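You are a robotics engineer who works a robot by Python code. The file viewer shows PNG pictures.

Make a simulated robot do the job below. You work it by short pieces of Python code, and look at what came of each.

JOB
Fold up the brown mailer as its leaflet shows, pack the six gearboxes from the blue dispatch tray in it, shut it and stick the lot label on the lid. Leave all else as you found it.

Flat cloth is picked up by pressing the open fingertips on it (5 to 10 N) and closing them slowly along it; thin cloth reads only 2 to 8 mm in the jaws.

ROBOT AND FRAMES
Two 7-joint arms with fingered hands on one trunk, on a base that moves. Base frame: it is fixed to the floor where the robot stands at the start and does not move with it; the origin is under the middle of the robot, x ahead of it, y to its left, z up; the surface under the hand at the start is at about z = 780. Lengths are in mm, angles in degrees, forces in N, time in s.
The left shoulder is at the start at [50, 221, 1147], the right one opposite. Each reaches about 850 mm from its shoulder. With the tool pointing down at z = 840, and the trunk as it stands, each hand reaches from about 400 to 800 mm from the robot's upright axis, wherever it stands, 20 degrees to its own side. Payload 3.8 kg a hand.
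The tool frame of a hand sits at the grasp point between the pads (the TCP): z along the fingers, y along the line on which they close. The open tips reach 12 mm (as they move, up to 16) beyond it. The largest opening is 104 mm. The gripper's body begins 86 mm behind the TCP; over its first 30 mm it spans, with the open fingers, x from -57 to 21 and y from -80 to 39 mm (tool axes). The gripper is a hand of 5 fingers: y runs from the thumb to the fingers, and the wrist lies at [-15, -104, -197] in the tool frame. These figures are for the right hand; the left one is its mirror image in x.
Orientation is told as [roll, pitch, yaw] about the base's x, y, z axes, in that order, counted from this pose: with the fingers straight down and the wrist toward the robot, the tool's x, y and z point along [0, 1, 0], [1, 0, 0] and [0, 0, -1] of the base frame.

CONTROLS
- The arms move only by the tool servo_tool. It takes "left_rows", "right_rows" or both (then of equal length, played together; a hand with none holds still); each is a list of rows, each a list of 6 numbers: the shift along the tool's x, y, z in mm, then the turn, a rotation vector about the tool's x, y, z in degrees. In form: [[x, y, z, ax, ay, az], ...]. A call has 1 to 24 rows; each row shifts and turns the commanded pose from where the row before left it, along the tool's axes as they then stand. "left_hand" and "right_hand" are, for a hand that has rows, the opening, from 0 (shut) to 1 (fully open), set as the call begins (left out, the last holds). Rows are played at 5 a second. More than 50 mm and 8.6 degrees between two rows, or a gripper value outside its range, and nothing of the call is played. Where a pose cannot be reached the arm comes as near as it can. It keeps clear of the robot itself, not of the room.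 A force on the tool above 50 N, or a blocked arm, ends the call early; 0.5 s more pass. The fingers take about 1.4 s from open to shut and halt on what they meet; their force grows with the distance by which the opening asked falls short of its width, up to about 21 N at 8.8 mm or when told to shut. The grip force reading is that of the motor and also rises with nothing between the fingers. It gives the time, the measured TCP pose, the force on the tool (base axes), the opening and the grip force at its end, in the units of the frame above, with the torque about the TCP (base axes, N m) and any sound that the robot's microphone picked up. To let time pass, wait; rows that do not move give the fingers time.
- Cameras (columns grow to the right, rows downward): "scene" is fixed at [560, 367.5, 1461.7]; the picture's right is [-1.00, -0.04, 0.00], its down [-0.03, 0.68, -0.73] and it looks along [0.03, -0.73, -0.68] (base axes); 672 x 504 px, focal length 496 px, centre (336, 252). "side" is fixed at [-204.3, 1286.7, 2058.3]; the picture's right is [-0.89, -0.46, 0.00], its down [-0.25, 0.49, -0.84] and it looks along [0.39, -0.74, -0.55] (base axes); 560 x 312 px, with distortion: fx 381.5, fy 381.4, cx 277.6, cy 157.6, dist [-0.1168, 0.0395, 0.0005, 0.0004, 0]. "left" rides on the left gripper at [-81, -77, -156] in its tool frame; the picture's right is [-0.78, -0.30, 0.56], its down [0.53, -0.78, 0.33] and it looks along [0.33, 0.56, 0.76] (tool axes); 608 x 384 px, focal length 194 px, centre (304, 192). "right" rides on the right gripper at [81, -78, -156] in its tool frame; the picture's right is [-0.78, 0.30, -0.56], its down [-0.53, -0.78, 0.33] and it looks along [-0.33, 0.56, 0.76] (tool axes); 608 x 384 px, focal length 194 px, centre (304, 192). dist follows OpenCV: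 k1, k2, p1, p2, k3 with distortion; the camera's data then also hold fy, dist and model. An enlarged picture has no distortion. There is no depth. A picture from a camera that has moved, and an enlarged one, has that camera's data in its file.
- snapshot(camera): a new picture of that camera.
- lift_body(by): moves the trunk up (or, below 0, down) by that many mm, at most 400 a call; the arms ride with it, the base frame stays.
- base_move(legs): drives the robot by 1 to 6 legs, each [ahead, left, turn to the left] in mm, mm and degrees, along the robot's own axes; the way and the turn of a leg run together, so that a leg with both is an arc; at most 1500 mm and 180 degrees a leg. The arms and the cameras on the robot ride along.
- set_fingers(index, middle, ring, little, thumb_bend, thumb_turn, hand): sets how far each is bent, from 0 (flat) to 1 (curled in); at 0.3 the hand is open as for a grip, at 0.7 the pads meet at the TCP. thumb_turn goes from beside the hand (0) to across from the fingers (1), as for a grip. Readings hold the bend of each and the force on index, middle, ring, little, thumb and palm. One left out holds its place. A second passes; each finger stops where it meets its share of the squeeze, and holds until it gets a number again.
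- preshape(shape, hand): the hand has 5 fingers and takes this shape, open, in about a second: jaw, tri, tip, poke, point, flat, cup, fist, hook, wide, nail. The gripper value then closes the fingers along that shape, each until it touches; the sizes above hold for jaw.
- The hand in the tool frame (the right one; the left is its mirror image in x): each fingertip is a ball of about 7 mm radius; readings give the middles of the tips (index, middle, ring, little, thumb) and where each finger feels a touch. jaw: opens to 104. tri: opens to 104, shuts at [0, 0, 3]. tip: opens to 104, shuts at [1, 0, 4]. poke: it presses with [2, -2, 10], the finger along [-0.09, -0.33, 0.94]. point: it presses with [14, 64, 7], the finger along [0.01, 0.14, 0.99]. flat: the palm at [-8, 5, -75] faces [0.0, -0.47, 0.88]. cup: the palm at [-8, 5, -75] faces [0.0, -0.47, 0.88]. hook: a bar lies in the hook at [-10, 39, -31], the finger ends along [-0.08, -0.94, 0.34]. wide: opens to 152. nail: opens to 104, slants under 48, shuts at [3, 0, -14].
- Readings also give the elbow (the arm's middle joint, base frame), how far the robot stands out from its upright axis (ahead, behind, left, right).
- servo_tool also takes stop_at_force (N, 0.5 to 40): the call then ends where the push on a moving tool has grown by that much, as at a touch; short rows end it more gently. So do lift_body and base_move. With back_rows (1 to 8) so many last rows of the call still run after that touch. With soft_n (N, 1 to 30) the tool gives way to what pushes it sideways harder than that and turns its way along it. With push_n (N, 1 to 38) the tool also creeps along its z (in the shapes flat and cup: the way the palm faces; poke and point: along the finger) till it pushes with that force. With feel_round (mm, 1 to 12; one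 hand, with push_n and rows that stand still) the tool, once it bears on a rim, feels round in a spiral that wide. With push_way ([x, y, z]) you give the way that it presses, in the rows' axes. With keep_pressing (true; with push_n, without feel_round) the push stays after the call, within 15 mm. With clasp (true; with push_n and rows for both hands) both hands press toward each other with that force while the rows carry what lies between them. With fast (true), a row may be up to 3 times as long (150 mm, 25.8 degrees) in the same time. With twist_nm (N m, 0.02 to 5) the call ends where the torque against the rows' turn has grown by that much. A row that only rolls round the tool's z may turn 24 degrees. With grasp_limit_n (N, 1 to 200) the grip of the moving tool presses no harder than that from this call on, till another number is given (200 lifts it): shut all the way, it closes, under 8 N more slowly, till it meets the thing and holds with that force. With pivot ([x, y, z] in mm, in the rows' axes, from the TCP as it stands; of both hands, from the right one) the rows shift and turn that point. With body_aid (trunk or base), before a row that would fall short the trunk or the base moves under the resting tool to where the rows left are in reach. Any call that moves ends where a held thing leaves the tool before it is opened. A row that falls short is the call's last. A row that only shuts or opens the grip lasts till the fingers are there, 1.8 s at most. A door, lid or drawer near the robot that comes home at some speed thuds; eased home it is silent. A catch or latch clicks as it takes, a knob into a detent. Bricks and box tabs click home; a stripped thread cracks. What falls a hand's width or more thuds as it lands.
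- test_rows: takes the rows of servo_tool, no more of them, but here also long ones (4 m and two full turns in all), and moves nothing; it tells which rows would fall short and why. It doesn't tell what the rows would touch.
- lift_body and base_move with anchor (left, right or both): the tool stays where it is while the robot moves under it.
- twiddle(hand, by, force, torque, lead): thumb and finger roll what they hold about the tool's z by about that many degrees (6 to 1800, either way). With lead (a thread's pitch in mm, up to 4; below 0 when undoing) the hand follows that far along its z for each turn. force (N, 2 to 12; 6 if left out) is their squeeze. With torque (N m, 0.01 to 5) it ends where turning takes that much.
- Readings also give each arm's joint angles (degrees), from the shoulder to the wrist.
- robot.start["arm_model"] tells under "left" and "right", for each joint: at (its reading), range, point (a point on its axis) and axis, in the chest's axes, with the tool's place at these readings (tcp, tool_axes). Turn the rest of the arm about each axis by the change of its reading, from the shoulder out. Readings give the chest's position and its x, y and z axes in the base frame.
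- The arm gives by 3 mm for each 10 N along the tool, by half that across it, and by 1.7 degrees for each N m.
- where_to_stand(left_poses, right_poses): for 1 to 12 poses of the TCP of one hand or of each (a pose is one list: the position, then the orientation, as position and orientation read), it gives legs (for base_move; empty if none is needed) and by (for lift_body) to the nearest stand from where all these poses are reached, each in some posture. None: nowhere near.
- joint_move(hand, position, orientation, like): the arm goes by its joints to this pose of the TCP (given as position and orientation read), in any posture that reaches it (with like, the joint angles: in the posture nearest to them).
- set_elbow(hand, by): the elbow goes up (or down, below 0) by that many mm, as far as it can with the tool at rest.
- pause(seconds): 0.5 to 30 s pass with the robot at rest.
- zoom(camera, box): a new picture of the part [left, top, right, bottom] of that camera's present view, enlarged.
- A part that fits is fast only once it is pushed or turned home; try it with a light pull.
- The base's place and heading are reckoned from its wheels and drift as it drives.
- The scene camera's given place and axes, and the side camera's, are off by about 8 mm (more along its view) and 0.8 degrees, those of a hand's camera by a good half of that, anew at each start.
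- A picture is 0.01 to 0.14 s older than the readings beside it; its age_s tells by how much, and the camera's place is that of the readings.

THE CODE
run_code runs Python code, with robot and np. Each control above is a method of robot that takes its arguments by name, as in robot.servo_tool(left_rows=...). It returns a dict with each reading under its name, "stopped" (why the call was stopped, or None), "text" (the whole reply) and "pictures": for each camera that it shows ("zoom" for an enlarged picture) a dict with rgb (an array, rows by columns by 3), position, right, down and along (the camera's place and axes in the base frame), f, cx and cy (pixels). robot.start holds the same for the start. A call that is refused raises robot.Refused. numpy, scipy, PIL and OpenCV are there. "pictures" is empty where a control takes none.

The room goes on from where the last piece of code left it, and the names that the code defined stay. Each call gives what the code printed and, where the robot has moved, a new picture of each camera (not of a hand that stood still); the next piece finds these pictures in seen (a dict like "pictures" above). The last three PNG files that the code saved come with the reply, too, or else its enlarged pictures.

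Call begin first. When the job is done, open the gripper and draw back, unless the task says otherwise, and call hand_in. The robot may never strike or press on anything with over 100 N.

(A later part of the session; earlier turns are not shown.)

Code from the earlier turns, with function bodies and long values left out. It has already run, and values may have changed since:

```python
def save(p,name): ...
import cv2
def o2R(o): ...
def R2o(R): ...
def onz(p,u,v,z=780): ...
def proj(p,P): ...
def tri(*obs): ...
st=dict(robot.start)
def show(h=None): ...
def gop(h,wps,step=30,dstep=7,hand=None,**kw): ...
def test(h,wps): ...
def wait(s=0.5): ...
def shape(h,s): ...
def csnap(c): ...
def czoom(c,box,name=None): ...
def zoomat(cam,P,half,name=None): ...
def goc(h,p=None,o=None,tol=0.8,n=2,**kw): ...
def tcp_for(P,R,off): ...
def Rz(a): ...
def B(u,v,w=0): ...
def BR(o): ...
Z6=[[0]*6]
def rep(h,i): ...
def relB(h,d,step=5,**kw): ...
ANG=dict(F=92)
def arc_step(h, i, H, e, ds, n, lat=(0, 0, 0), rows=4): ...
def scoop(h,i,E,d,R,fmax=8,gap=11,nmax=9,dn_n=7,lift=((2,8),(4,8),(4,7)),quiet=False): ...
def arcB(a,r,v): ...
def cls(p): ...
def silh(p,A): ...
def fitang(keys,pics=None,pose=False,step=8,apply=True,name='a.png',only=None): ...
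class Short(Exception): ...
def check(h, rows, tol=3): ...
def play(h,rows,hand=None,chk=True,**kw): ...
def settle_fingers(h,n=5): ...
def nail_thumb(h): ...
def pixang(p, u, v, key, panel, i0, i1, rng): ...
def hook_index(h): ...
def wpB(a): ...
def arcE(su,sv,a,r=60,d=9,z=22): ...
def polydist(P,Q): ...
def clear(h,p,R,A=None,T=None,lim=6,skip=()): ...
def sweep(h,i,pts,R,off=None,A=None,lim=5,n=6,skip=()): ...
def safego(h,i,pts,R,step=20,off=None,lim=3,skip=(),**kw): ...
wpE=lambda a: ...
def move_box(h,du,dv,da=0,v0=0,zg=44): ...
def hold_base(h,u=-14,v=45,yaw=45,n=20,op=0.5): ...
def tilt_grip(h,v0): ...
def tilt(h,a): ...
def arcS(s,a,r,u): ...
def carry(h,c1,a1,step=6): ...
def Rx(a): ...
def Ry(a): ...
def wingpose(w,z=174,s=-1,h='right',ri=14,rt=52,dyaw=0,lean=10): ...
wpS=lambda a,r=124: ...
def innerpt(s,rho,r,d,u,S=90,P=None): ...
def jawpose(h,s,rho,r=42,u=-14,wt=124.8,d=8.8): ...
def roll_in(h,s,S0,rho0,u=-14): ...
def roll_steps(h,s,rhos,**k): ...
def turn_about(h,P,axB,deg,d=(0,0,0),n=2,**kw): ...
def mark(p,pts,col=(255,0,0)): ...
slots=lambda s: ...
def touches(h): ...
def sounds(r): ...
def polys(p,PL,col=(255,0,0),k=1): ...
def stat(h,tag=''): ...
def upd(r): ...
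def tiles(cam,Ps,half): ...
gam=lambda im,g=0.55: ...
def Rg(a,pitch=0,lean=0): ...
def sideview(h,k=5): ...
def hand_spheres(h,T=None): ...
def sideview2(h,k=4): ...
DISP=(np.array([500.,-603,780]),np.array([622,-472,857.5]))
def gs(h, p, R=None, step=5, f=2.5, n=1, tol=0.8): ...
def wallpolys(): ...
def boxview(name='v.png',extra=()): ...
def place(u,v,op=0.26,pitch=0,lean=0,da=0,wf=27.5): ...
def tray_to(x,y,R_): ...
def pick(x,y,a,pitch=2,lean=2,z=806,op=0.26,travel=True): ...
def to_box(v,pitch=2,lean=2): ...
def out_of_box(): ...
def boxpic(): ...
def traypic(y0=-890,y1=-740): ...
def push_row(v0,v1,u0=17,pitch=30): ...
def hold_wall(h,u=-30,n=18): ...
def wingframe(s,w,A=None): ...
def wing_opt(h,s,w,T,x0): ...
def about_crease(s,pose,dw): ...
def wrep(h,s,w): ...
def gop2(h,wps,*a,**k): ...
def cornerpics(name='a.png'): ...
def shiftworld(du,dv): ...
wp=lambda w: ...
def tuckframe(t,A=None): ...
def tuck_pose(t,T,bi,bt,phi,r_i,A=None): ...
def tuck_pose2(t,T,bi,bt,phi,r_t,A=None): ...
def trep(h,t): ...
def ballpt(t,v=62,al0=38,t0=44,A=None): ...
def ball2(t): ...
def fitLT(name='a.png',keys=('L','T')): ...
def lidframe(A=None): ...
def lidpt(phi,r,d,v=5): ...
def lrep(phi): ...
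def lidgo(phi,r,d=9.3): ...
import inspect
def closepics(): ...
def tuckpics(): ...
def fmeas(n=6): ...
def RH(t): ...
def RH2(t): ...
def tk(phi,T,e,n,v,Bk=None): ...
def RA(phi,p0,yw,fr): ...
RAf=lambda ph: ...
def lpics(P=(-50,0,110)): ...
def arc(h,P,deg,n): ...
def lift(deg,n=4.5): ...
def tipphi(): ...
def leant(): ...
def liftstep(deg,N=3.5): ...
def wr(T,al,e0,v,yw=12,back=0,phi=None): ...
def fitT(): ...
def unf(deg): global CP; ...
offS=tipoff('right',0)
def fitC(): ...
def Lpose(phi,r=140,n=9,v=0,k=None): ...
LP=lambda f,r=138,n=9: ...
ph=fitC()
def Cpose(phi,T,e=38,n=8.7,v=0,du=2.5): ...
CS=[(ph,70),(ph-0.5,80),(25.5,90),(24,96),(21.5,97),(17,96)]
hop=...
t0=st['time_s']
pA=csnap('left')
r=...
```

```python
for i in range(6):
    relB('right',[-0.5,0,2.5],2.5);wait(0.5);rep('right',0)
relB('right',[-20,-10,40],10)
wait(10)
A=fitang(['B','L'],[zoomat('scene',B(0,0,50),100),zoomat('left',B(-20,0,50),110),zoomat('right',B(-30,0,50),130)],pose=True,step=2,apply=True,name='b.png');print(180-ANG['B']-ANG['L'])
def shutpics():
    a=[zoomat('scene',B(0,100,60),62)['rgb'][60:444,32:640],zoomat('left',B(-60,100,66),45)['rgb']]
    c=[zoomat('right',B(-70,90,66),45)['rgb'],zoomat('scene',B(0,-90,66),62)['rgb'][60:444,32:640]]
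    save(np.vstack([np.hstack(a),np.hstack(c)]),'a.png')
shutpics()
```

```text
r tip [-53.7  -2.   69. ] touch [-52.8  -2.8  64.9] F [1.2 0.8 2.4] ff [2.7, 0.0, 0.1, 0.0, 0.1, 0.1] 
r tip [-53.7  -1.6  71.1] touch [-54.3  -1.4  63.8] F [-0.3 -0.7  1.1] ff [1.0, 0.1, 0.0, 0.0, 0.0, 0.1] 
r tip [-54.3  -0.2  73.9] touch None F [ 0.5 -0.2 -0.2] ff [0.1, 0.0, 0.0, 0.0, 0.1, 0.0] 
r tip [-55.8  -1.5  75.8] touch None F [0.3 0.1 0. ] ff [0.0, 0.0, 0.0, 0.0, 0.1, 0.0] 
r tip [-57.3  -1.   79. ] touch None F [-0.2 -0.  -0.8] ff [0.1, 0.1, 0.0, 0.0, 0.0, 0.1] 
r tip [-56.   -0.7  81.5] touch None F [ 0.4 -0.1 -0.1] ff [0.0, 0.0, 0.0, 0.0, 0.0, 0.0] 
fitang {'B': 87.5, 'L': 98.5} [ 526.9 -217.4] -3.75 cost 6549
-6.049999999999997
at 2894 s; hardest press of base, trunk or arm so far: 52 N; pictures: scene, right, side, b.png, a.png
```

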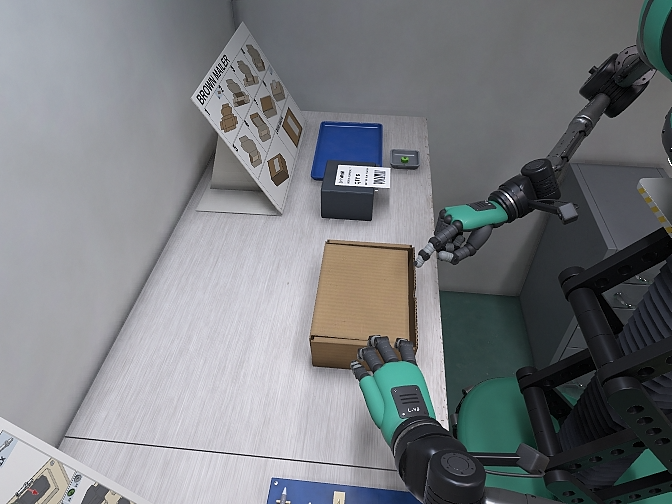

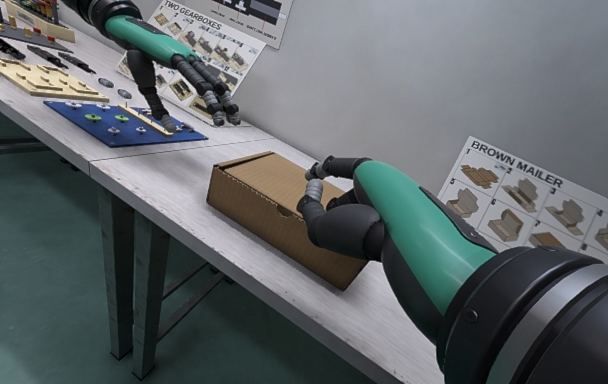

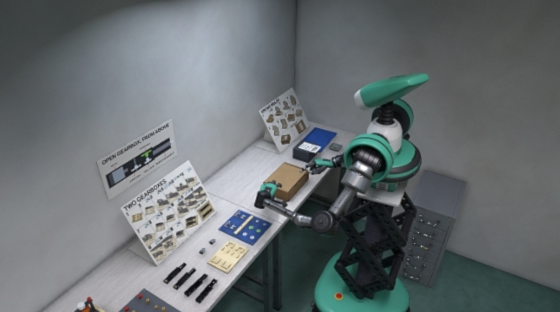

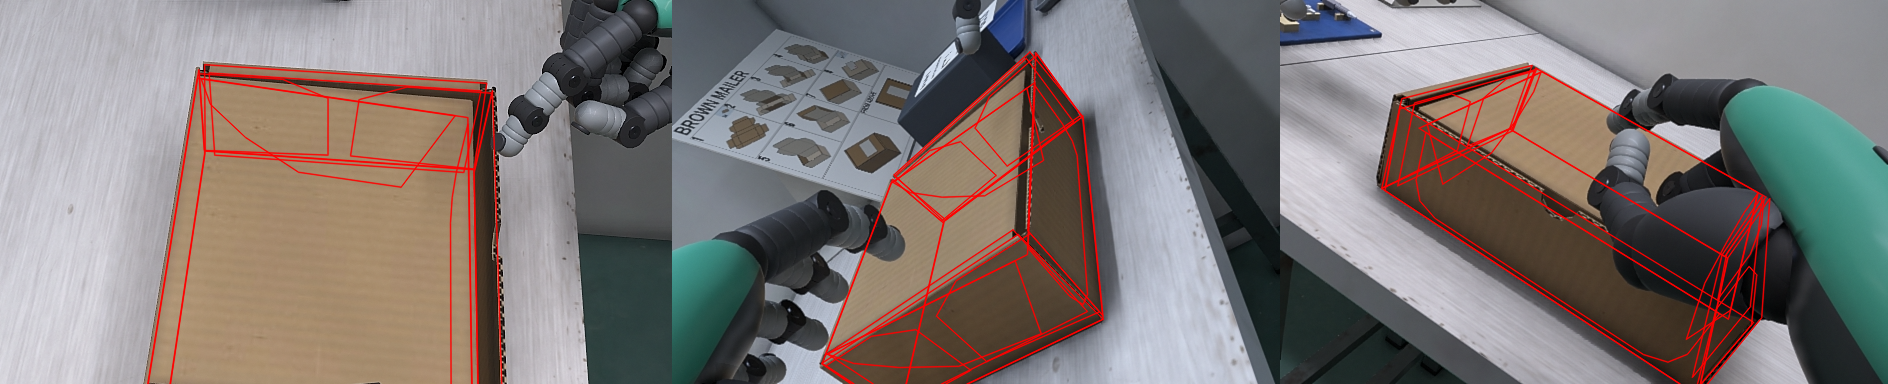

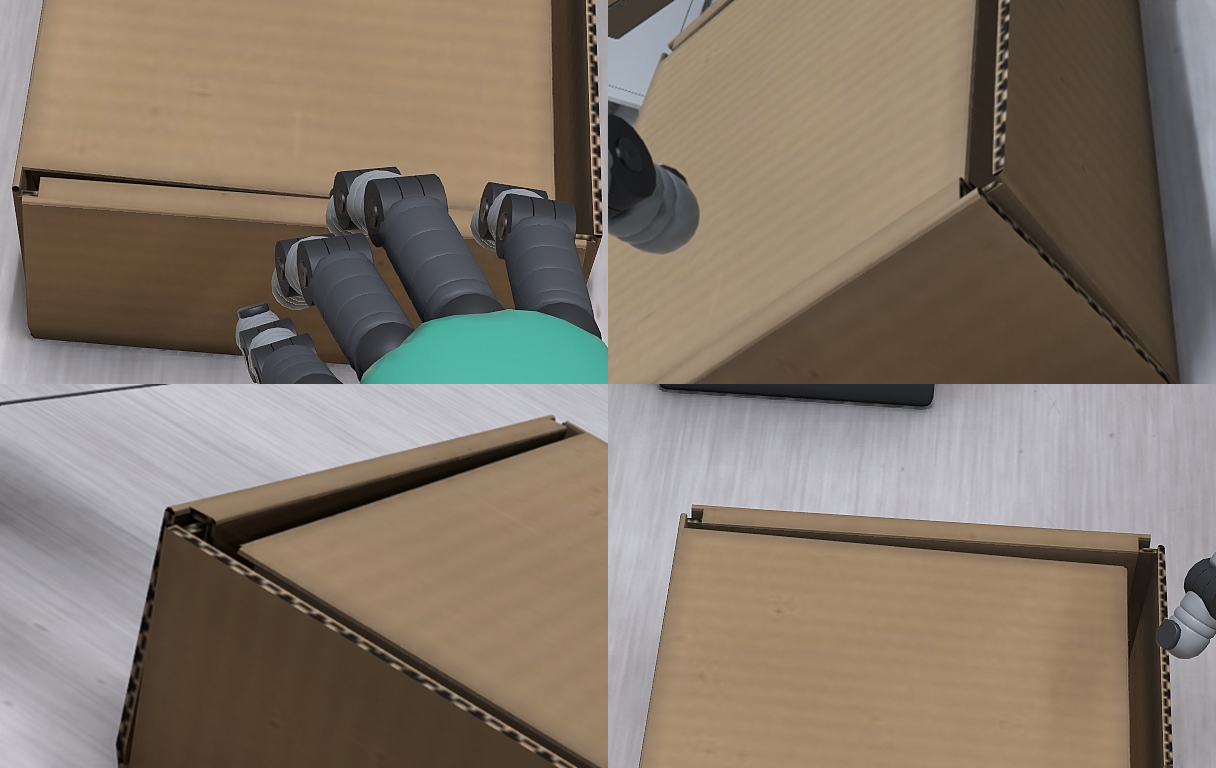

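```python
ANG.update(B=87.5,L=94.5,T=83)
gop('left',[(B(-40,215,190),BR([0,0,-75]))],20)
shape('left','jaw')
gop('right',[(np.array([380,-330,950.]),o2R([0,-25,30]))],20,5);print(st['right_elbow'],leant())
shape('right','jaw');play('right',Z6*4,hand=0.5)
gop('right',[(np.array([420,-560,965.]),o2R([0,-20,30]))],25,5);print(st['right_elbow'],leant());show()
L0=np.array([520,-537,855.])
save(np.vstack([np.hstack([zoomat('right',L0,80)['rgb'],zoomat('scene',L0,56)['rgb'][60:444,32:640]]),np.hstack([zoomat('left',L0,50)['rgb'],csnap('right')['rgb']])]),'a.png')
```

```text
Traceback (most recent call last):
  File "code245", line 4, in <module>
    gop('right',[(np.array([380,-330,950.]),o2R([0,-25,30]))],20,5);print(st['right_elbow'],leant())
    ~~~^^^^^^^^^^^^^^^^^^^^^^^^^^^^^^^^^^^^^^^^^^^^^^^^^^^^^^^^^^^^
  File "code6", line 46, in gop
    r=play(h,rows,hand,**kw)
  File "code46", line 13, in play
    if chk and np.abs(rows[i:i+24]).sum()>3: check(h,rows[i:i+24])
                                             ~~~~~^^^^^^^^^^^^^^^^
  File "code46", line 9, in check
    if not m or max(m)>tol: raise Short(t.split('\n')[0])
                            ^^^^^^^^^^^^^^^^^^^^^^^^^^^^^
Short: right hand would fall short: row 6, 7 (row 6: joint 4 at its end (1 is at the shoulder); short by 4.0 mm and 1.0 degrees; the last pose is in reach with the trunk moved by 50.0 mm; with body_aid the robot looks for a place from which the rows are in reach)
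at 2896 s; hardest press of base, trunk or arm so far: 52 N; pictures: scene, left, side
```

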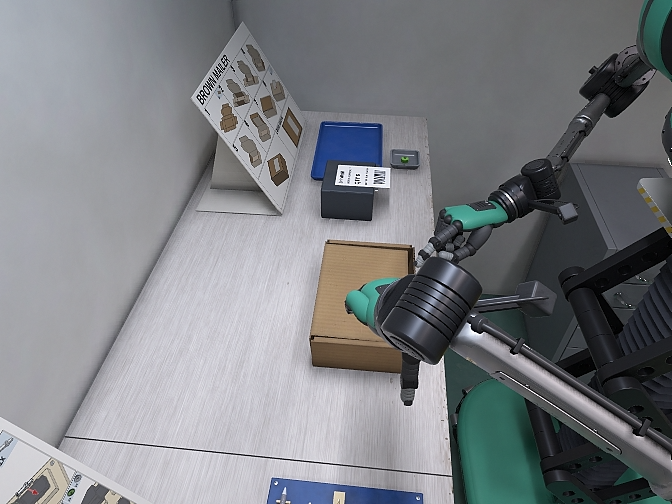

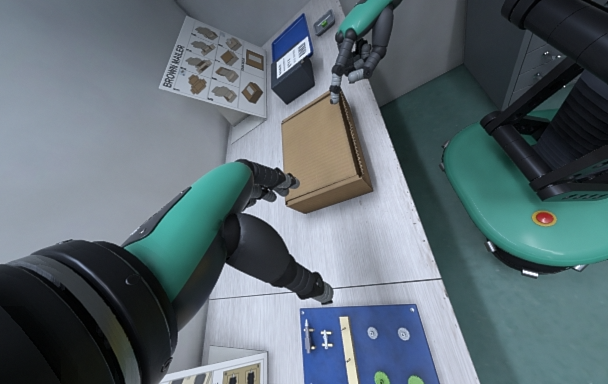

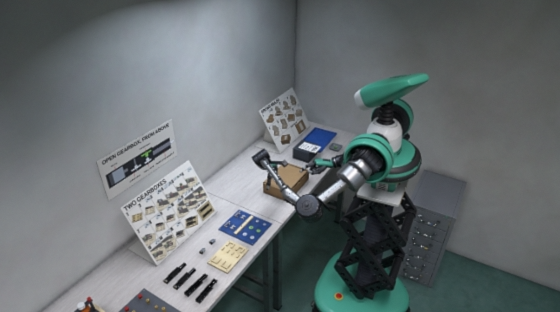

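```python
show('right')
W=[(np.array([375,-290,895.]),o2R([0,-52,25])),(np.array([385,-430,905.]),o2R([0,-55,20]))]
print(test('right',W)[:150])
for w in W:
    print(clear('right',*w,lim=15));r=gop('right',[w],20,5);print(st['right_elbow'],leant())
shape('right','jaw');play('right',Z6*4,hand=0.4)
r=gop('right',[(np.array([410,-545,915.]),o2R([0,-55,16]))],20,5);print(st['right_elbow'],leant());show()
L0=np.array([520,-537,855.])
save(np.vstack([np.hstack([zoomat('right',L0,80)['rgb'],zoomat('scene',L0,56)['rgb'][60:444,32:640]]),np.hstack([zoomat('left',L0,50)['rgb'],csnap('right')['rgb']])]),'a.png')
save(czoom('scene',[225,90,337,200])['rgb'],'b.png')
```

```text
R p [ 398.8 -245.3  866.9] o [ 18.2 -30.4  11.9] F [ 0.4 -0.8 -0.2] w 96.1 ff [0.0, 0.0, 0.1, 0.1, 0.0, 0.1] t 2896.2 
every row is in reach
right fingertips at the last pose, as now bent (base frame): [[414.0, -404.0, 955.0], [341.0, -456.0, 930.0], [340.0, -472.0, 93

[-33.2, -616.6, 1048.6] []

[7.8, -686.4, 1155.6] []
[111.8, -698.7, 1249.3] []
L p [501.   -0.3 969.9] o [  0.   -0.1 -78.7] F [-0.4  0.8  0.3] w 99.1 ff [0.0, 0.0, 0.0, 0.1, 0.0, 0.0] t 2905.0 
R p [ 412.5 -546.3  915.7] o [  0.7 -55.2  15.6] F [0.2 0.3 0.2] w 43.1 ff [0.0, 0.0, 0.0, 0.0, 0.0, 0.0] t 2905.0
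at 2905 s; hardest press of base, trunk or arm so far: 52 N; pictures: scene, right, side, a.png, b.png
```

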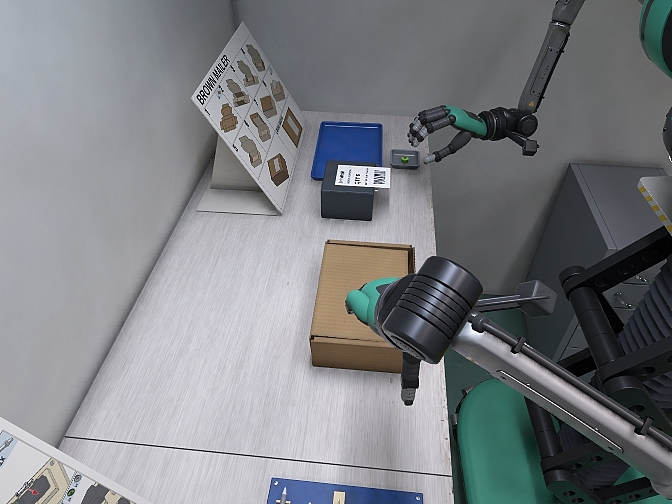

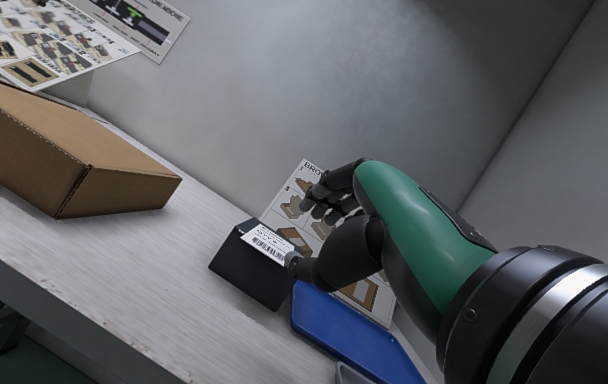

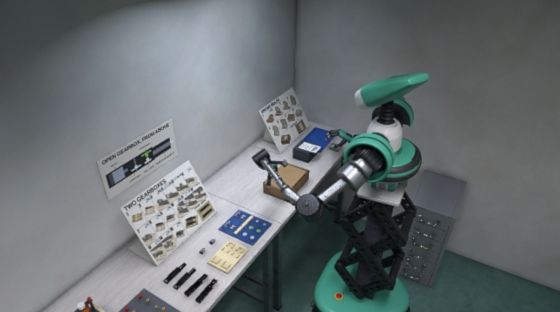

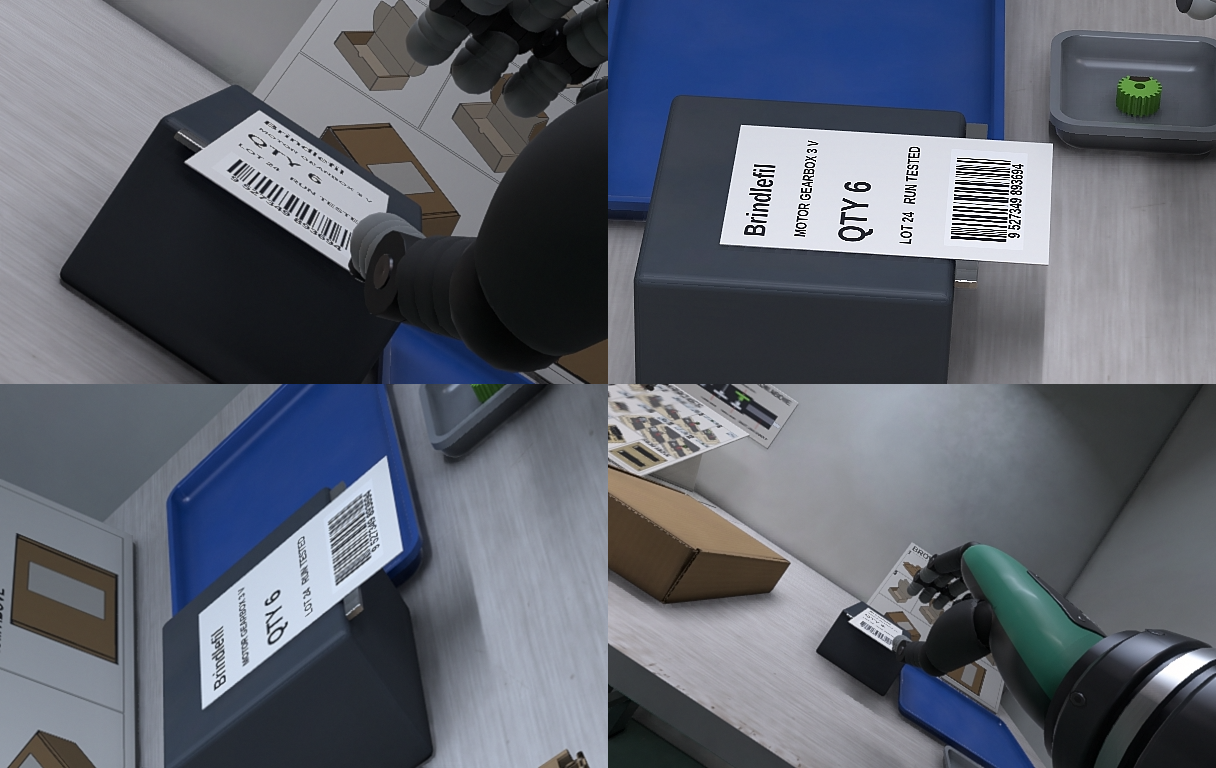

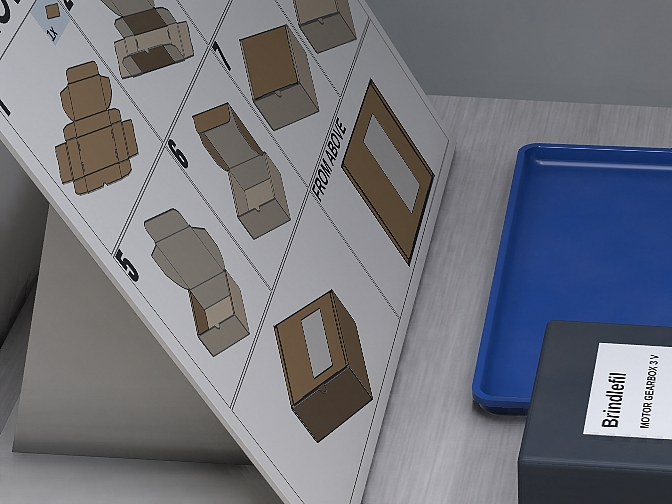

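```python
def labquad(p,P0,thr=None):
    im=p['rgb'].astype(int);g=im.min(2).astype(np.uint8)
    c=np.round(proj(p,P0)).astype(int)
    w=np.percentile(g[max(0,c[1]-25):c[1]+25,max(0,c[0]-25):c[0]+25],85)
    m=(g>w*0.8).astype(np.uint8);m=cv2.morphologyEx(m,cv2.MORPH_OPEN,np.ones((2,2),np.uint8))
    n,lab,stt,_=cv2.connectedComponentsWithStats(m)
    ids=lab[max(0,c[1]-25):c[1]+25,max(0,c[0]-25):c[0]+25];k=np.bincount(ids[ids>0]).argmax()
    pts=np.argwhere(lab==k)[:,::-1].astype(np.float32);h=cv2.convexHull(pts)
    for eps in np.arange(2,30,1.):
        q=cv2.approxPolyDP(h,eps,True)
        if len(q)<=4: break
    q=q[:,0,:]+0.5;o=p['rgb'].copy();cv2.polylines(o,[np.round(q).astype(np.int32)],True,(255,0,0),1);return q,o
views=[]
for P,o in (([405,-600,935.],[0,-35,20]),([440,-625,940.],[0,-15,45])):
    goc('right',np.array(P),o2R(o),n=1,step=20,dstep=5);print(st['right_elbow'],leant())
    views.append(zoomat('right',L0,70))
views+= [zoomat('scene',L0,56),zoomat('left',L0,50)]
ims=[]
for p in views:
    q,o=labquad(p,np.array([530,-537,855.]));ims.append(o if o.shape[0]==384 else o[60:444,32:640]);p['q']=q
    print(np.round([onz(p,*x,855) if onz.__code__.co_argcount>3 else onz(p,x,855) for x in q],1).tolist())
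save(np.vstack([np.hstack(ims[:2]),np.hstack(ims[2:])]),'a.png');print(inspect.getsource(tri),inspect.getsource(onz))
```

```text
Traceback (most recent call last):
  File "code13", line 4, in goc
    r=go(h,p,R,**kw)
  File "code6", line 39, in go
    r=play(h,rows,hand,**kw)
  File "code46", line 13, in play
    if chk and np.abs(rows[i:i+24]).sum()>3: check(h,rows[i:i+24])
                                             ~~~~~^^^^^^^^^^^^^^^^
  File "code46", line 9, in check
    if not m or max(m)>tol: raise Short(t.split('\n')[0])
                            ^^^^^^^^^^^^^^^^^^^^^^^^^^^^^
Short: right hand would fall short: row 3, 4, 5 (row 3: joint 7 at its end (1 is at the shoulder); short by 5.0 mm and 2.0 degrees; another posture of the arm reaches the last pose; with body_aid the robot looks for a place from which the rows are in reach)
at 2905 s; hardest press of base, trunk or arm so far: 52 N; pictures: scene, side
```

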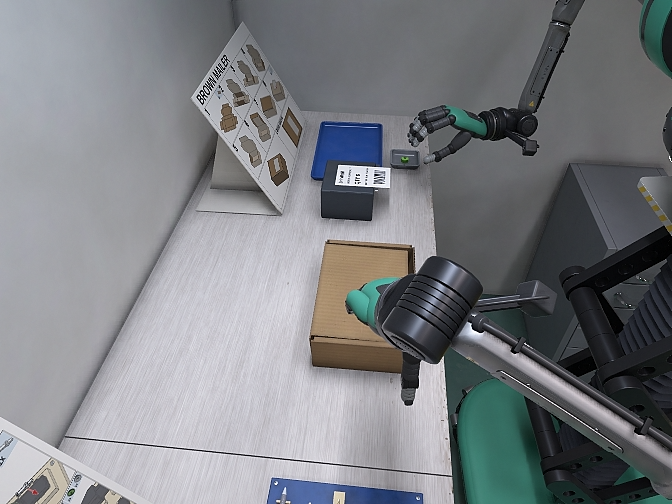

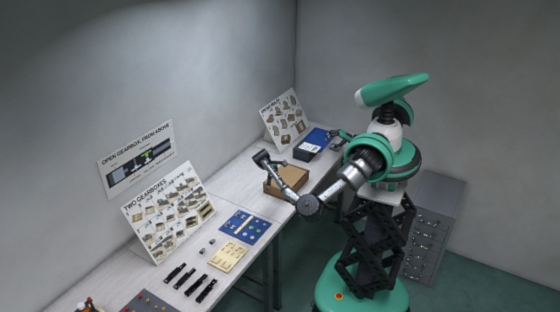

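```python
print(st['right_joint angles'],st['right_elbow'])
def RL(al,yw=15,a=-4.): return Rz(a)@Ry(al)@o2R([0,-90,yw])
W=[(np.array([430,-532,870.]),RL(20)),(np.array([487,-535,855.]),RL(20)),(np.array([470,-535,900.]),RL(20)),(np.array([470,-400,900.]),RL(20)),(np.array([480,-235,900.]),RL(20)),(np.array([480,-235,870.]),RL(32))]
print(test('right',W)[:400])
print(robot.where_to_stand(right_poses=[[*map(float,w[0]),*map(float,R2o(w[1]))] for w in W])['text'][:300])
for w in W: print(clear('right',*w,lim=12))
save(csnap('right')['rgb'],'a.png')
```

```text
[-48.0, 101.9, -19.1, 112.7, -89.8, -72.6, 166.2] [111.8, -698.7, 1249.3]
every row is in reach
right fingertips at the last pose, as now bent (base frame): [[498.0, -230.0, 889.0], [501.0, -247.0, 887.0], [500.0, -263.0, 887.0], [493.0, -281.0, 894.0], [468.0, -234.0, 842.0]]
legs: []
by: 0.0

thumb/disp:-8 thumb_tip/disp:-8
thumb/disp:9 thumb_tip/disp:6


thumb/F:-8 thumb_tip/F:-8 thumb/L:1 thumb_tip/L:-6 thumb/T:1 thumb_tip/T:-4
at 2905 s; hardest press of base, trunk or arm so far: 52 N; pictures: scene, side, a.png
```

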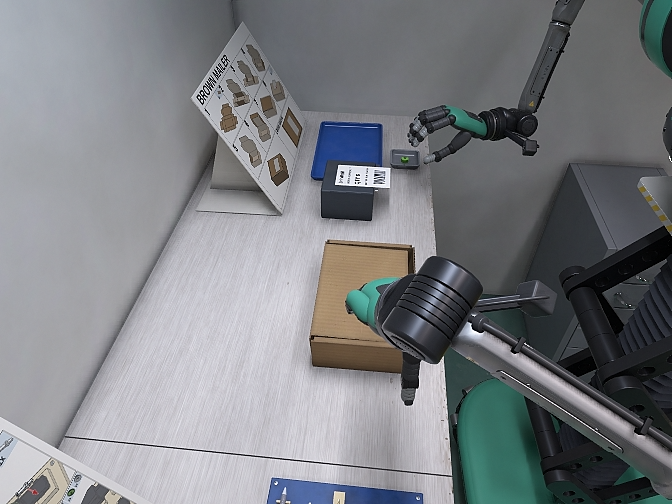

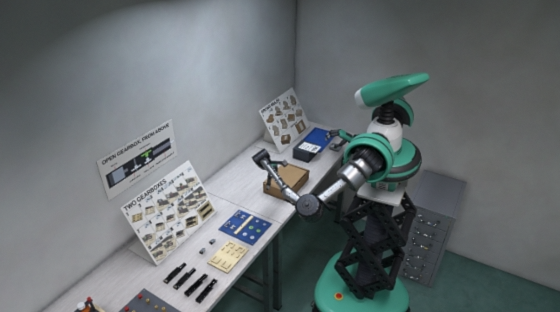

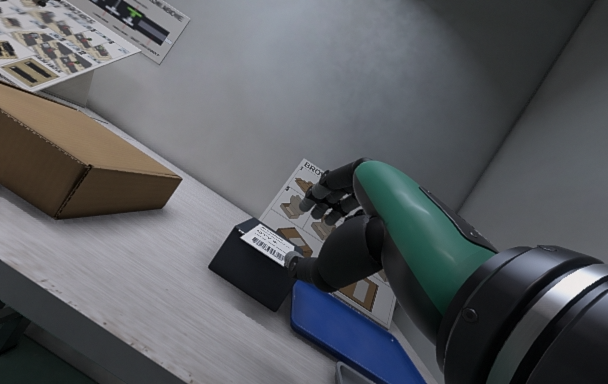

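```python
r=upd(robot.set_elbow(hand='right',by=-110));print(r['stopped'],st['right_elbow'],st['right_joint angles'],leant())
views=[]
for P,o in (([440,-590,935.],[0,-45,20]),([445,-600,905.],[0,-62,14])):
    print(clear('right',np.array(P),o2R(o),lim=15))
    goc('right',np.array(P),o2R(o),n=1,step=15,dstep=4);print(st['right_elbow'],st['right_joint angles'],leant())
    views.append(zoomat('right',L0,70))
views+= [zoomat('scene',L0,56),zoomat('left',L0,50)]
ims=[]
for p in views:
    q,o=labquad(p,np.array([530,-537,855.]));ims.append(o if o.shape[0]==384 else o[60:444,32:640]);p['q']=q
    print(np.round(q,1).tolist())
save(np.vstack([np.hstack(ims[:2]),np.hstack(ims[2:])]),'a.png');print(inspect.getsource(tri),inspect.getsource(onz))
```

```text
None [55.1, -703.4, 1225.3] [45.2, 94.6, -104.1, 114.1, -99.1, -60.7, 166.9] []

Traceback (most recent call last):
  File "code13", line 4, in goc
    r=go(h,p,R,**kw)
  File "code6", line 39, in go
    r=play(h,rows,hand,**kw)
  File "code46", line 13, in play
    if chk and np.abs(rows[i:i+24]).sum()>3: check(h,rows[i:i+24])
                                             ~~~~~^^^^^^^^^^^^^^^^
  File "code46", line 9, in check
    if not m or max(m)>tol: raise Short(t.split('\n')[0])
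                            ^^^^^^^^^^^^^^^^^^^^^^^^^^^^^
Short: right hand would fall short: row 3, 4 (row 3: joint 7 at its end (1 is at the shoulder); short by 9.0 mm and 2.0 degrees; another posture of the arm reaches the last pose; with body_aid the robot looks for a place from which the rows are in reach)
at 2908 s; hardest press of base, trunk or arm so far: 52 N; pictures: scene, side
```

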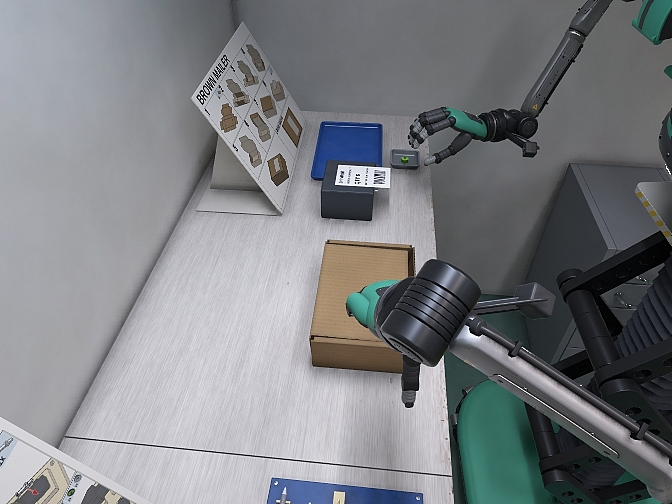

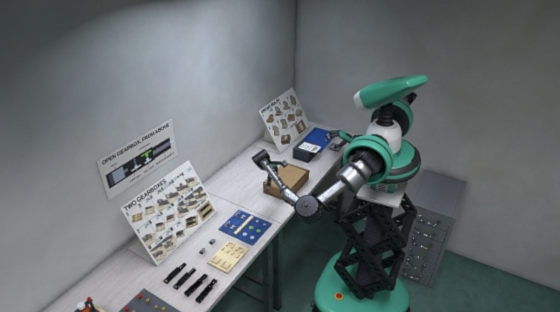

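```python
r=upd(robot.base_move(legs=[[-110,0,0]]));print(r['stopped'],st['robot x, y, heading'],st['chest position'],leant());show()
W=[(np.array([400,-545,915.]),o2R([0,-60,16]))]
print(test('right',W)[:200])
r=gop('right',W,20,5);print(st['right_elbow'],st['right_joint angles'],leant())
r=upd(robot.set_elbow(hand='right',by=-150));print(r['stopped'],st['right_elbow'],st['right_joint angles'],leant())
save(csnap('right')['rgb'],'a.png')
```

```text
None [-79.6, -184.6, -0.2] [-92.0, -187.6, 1239.5] []
L p [391.6   1.4 968.5] o [ -0.2   0.1 -78.7] F [0.2 0.  0.5] w 99.1 ff [0.0, 0.0, 0.0, 0.1, 0.0, 0.0] t 2910.1 
R p [ 304.4 -545.9  914.3] o [  0.2 -55.   15.8] F [ 0.6 -0.1  0.6] w 43.0 ff [0.1, 0.1, 0.0, 0.0, 0.0, 0.0] t 2910.1 
every row is in reach
right fingertips at the last pose, as now bent (base frame): [[414.0, -535.0, 938.0], [418.0, -551.0, 938.0], [419.0, -567.0, 940.0], [415.0, -585.0, 948.0], [388.0, -548.0, 890.
[-4.6, -695.2, 1181.9] [48.2, 81.0, -98.0, 99.0, -96.5, -58.0, 170.5] []
None [-33.5, -688.4, 1156.8] [5.0, 78.2, -49.7, 98.7, -104.4, -51.0, 172.0] []
at 2913 s; hardest press of base, trunk or arm so far: 52 N; pictures: scene, right, left, side, a.png
```

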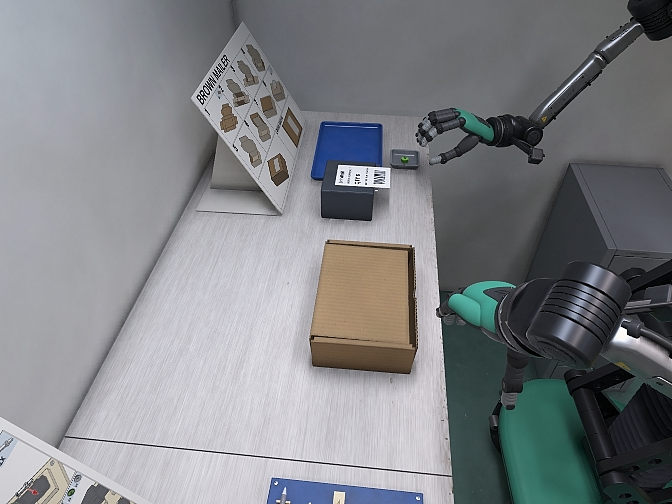

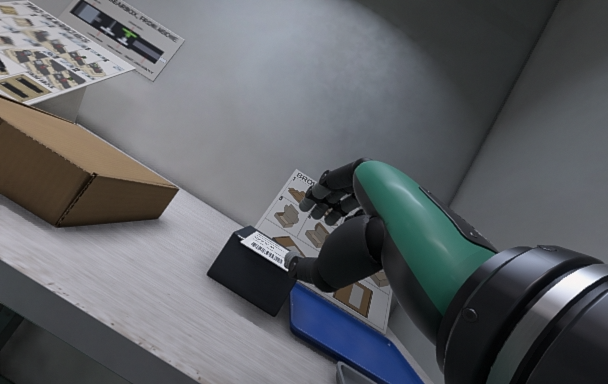

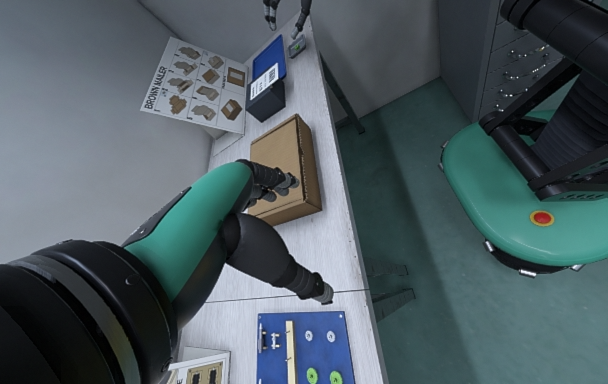

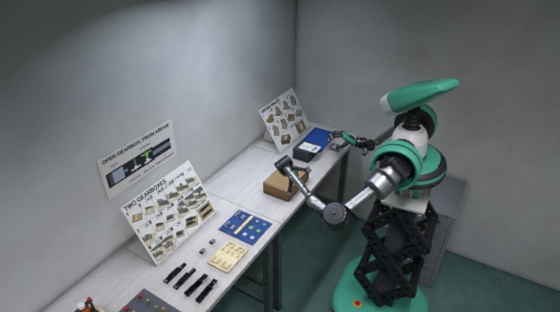

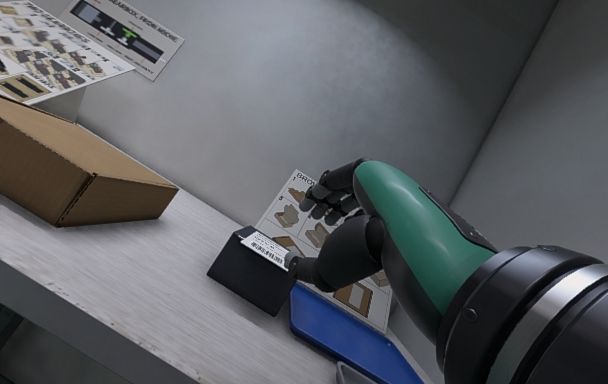

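```python
r=gop('right',[(np.array([310,-520,975.]),o2R([0,-60,16]))],20,5);print(st['right_elbow'],st['right_joint angles'],leant())
try:
    r=upd(robot.joint_move(hand='right',position=[330,-500,975],orientation=[0,-62,12],like=[-10,45,-35,115,60,50,-15]))
    print(r['stopped'],st['right_elbow'],st['right_joint angles'],leant());show('right')
except Exception as e: print(e)
save(csnap('right')['rgb'],'a.png')
```

```text
[-30.7, -702.7, 1267.6] [-6.9, 100.9, -52.3, 123.0, -91.2, -68.6, 161.8] []
None [-198.4, -599.8, 1066.8] [-44.8, 39.8, 15.5, 123.9, 35.8, 21.5, 2.7] []
R p [ 330.4 -498.9  974.2] o [ -0.2 -62.1  12.2] F [ 0.9  0.3 -0.9] w 43.0 ff [0.1, 0.0, 0.0, 0.1, 0.0, 0.1] t 2918.6
at 2919 s; hardest press of base, trunk or arm so far: 52 N; pictures: scene, right, side, a.png
```

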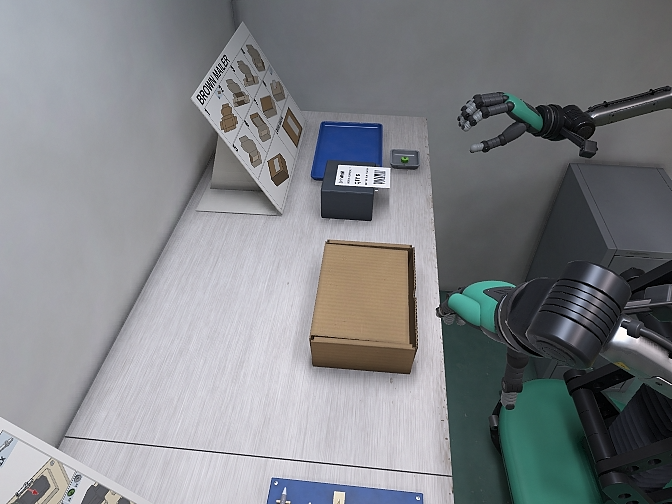

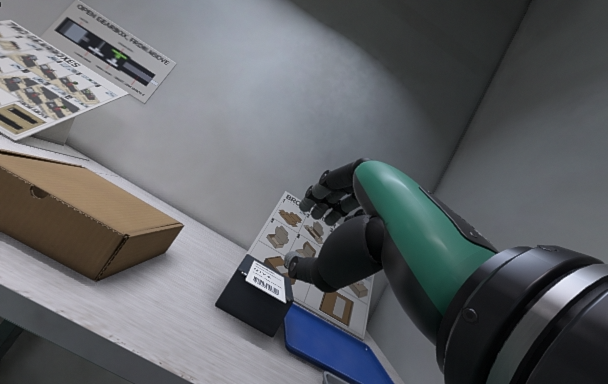

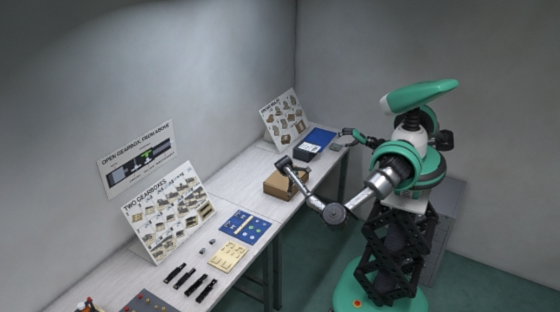

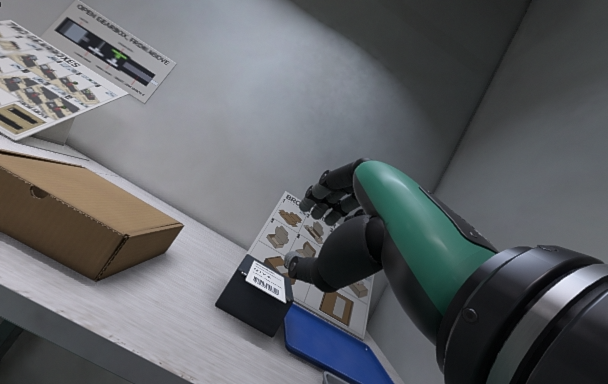

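```python
views=[]
for P,o in (([450,-590,950.],[0,-38,20]),([445,-600,905.],[0,-62,14])):
    print(clear('right',np.array(P),o2R(o),lim=15))
    goc('right',np.array(P),o2R(o),n=1,step=15,dstep=4);print(st['right_elbow'],st['right_joint angles'],leant())
    views.append(zoomat('right',L0,70))
views+= [zoomat('scene',L0,56),zoomat('left',L0,50)]
ims=[]
for p in views:
    q,o=labquad(p,np.array([530,-537,855.]));ims.append(o if o.shape[0]==384 else o[60:444,32:640]);p['q']=q
    print(np.round(q,1).tolist())
save(np.vstack([np.hstack(ims[:2]),np.hstack(ims[2:])]),'a.png');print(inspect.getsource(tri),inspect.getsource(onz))
```

```text
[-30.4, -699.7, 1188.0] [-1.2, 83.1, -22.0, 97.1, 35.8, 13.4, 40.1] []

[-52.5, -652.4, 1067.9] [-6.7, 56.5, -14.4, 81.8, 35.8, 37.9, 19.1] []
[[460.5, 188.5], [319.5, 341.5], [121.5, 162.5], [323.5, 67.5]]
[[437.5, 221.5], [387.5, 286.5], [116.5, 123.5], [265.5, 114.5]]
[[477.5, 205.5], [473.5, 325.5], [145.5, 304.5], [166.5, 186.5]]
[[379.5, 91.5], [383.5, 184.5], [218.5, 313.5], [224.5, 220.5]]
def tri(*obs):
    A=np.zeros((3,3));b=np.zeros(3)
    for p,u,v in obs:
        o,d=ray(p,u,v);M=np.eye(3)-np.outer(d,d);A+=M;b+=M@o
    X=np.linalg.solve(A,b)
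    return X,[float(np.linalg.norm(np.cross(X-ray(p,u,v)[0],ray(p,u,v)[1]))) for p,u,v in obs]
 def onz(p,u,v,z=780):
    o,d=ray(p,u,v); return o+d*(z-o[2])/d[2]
at 2925 s; hardest press of base, trunk or arm so far: 52 N; pictures: scene, right, side, a.png
```

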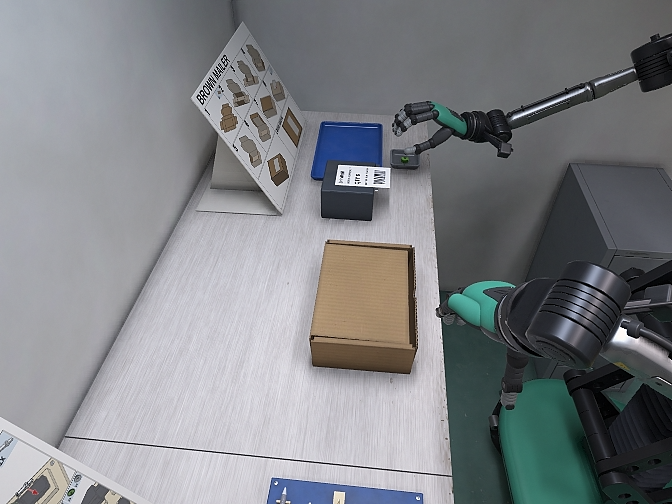

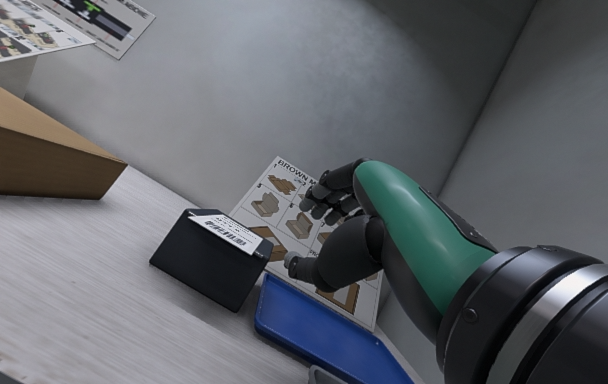

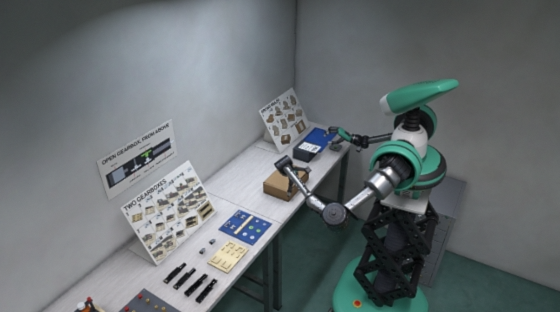

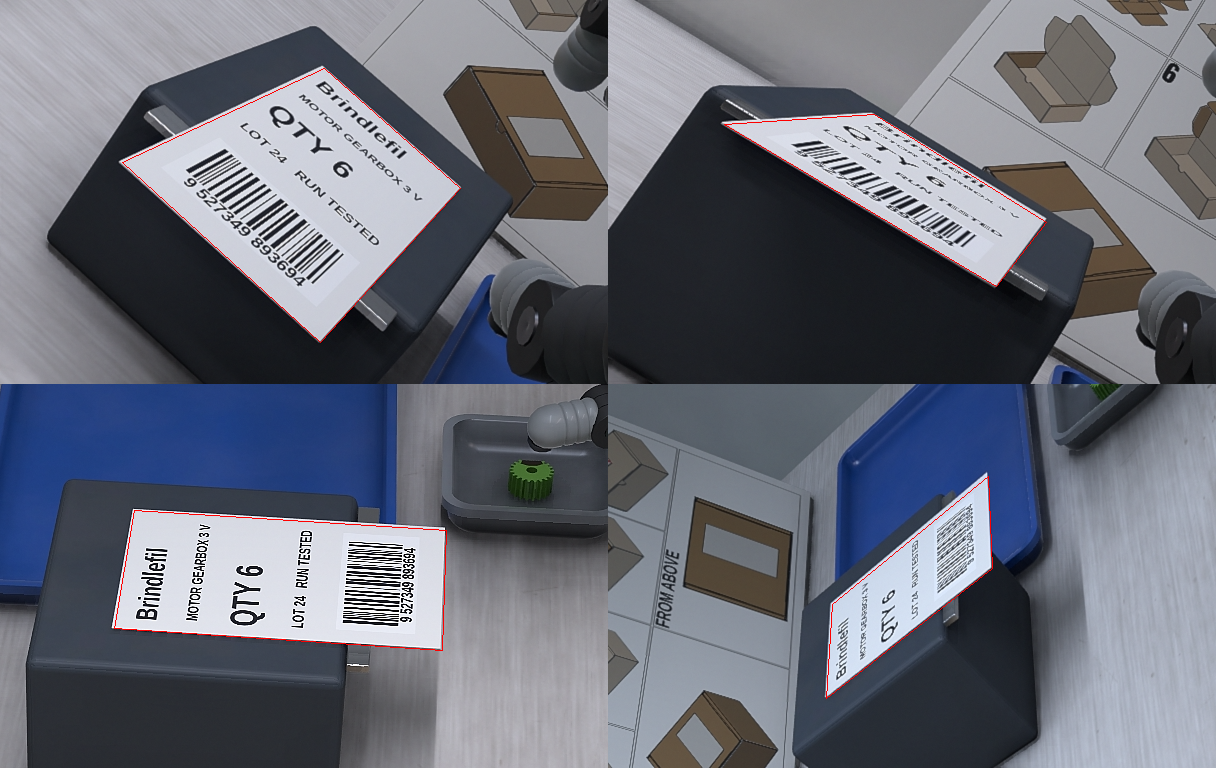

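```python
idx={'FR':(0,0,3,3),'NR':(1,1,0,0),'NL':(2,2,1,1),'FL':(3,3,2,2)}
LC={}
for k,ii in idx.items():
    X,e=tri(*[(p,*p['q'][i]) for p,i in zip(views,ii)]);X2,e2=tri(*[(p,*p['q'][i]) for p,i in zip(views[:2],ii)])
    X3,e3=tri(*[(p,*p['q'][i]) for p,i in zip(views[:3],ii)])
    print(k,X,np.round(e,1),'| right only',X2,np.round(e2,1),'| +scene',X3);LC[k]=X3
print('lip',tri((views[0],145,117),(views[1],721-608,107)),tri((views[0],383,330),(views[1],1042-608,298)))
for p in views[:2]: print(np.round([onz(p,*x,855) for x in p['q']],1).tolist())
# leaflet 'from above'
z=zoomat('left',np.array([745,-830,845.]),30)
save(z['rgb'],'a.png')
save(zoomat('right',np.array([745,-680,845.]),50)['rgb'],'b.png')
```

```text
FR [ 581.5 -577.6  856.1] [2.1 0.7 0.7 2.1] | right only [ 587.3 -577.9  855.1] [0.7 0.7] | +scene [ 582.6 -577.5  856.4]
NR [ 469.1 -569.5  856.3] [2.1 1.  0.8 2.3] | right only [ 471.5 -569.9  856.7] [0.5 0.5] | +scene [ 469.9 -569.5  856.8]
NL [ 474.3 -494.7  856.4] [2.  1.  0.7 2.4] | right only [ 476.5 -494.6  856.9] [0.4 0.4] | +scene [ 475.3 -494.6  856.9]
FL [ 587.1 -502.8  856.5] [1.8 0.7 0.8 2.1] | right only [ 590.6 -502.3  856.4] [0.6 0.6] | +scene [ 588.1 -502.5  856.9]
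lip (array([ 501.7, -483.9,  853.6]), [0.5215266698963366, 0.5215266698964718]) (array([ 494.5, -583.3,  853.9]), [0.5805500088348721, 0.5805500088348063])
[[587.4, -578.6, 855.0], [473.3, -570.5, 855.0], [478.8, -494.3, 855.0], [593.3, -502.4, 855.0]]
[[587.7, -577.2, 855.0], [477.8, -569.7, 855.0], [483.8, -491.9, 855.0], [599.0, -500.3, 855.0]]
at 2925 s; hardest press of base, trunk or arm so far: 52 N; pictures: a.png, b.png
```

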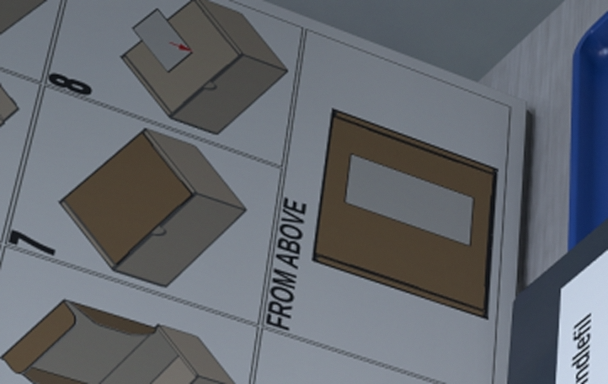

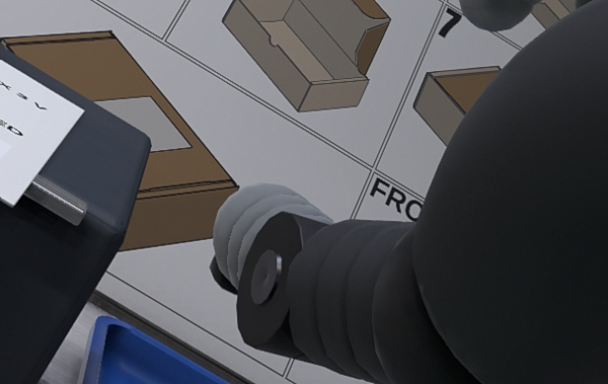

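```python
Hh=cv2.getPerspectiveTransform(np.float32([[313,260],[332,110],[497,169],[487,318]]),np.float32([[78.7,116.5],[78.7,-116.5],[-78.7,-116.5],[-78.7,116.5]]))
q=cv2.perspectiveTransform(np.float32([[[346,202],[351,155],[474,198],[471,245]]]),Hh)[0];print(q.round(1),q.mean(0))
NLc=np.array([476.3,-494.6,856.7]);NRc=np.array([471.3,-569.8,856.7]);aL=-3.9
ex=Rz(aL)@np.array([1.,0,0]);ey=Rz(aL)@np.array([0,1.,0]);NM=(NLc+NRc)/2
DISP0=DISP;print(DISP)
play('right',Z6*4,hand=0.2);wait(0.5);TJ=np.array(st['right_fingertips']);print(TJ)
def lclear(p,R,T=None):
    N,C,Rad=hand_spheres('right',T);Q=p+C@R.T;q=np.c_[(Q-NM)@ex,(Q-NM)@ey,Q[:,2]-NM[2]];out={}
    for n,lo,hi in (('label',[0,-38,-0.2],[114,38,0.2]),('lip',[24,-51,-4],[34,51,-0.5]),('disp',[32,-60,-77],[150,60,-0.5]),('table',[-102,-500,-110],[500,500,-76.7])):
        d=np.linalg.norm(np.maximum(0,np.maximum(np.array(lo)-q,q-np.array(hi))),axis=1)-Rad
        for k in np.where(d<(14 if n=='table' else 7))[0]: out[(N[k],n)]=min(out.get((N[k],n),99),round(float(d[k]),1))
    return out
for al in (5,10,15,20):
  for yw in (0,10):
    R=RL(al,yw,aL);p=NM+ex*12+ey*4-R@np.array([0,0,3.])
    print(al,yw,lclear(p,R),test('right',[(p-ex*45,R),(p,R)])[:22])
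save(csnap('right')['rgb'],'a.png')
```

```text
[[ 56.5  16.2]
 [ 56.9 -57.3]
 [-58.9 -57.7]
 [-59.3  16.2]] [ -1.2 -20.6]
(array([ 500., -603.,  780.]), array([ 622. , -472. ,  857.5]))
[[  6.1  17.1   3.3]
 [-10.4  17.4   3.8]
 [-26.9  18.6  -0.4]
 [-42.4  19.9 -11.5]
 [  0.4 -19.1   2.9]]
5 0 {('wrist', 'table'): 2.9} every row is in reach

5 10 {('wrist', 'table'): -1.5} every row is in reach

10 0 {('wrist', 'table'): 13.8} every row is in reach

10 10 {('wrist', 'table'): 9.7} every row is in reach

15 0 {} every row is in reach

15 10 {} every row is in reach

20 0 {} every row is in reach

20 10 {} every row is in reach
at 2927 s; hardest press of base, trunk or arm so far: 52 N; pictures: scene, right, side, a.png
```

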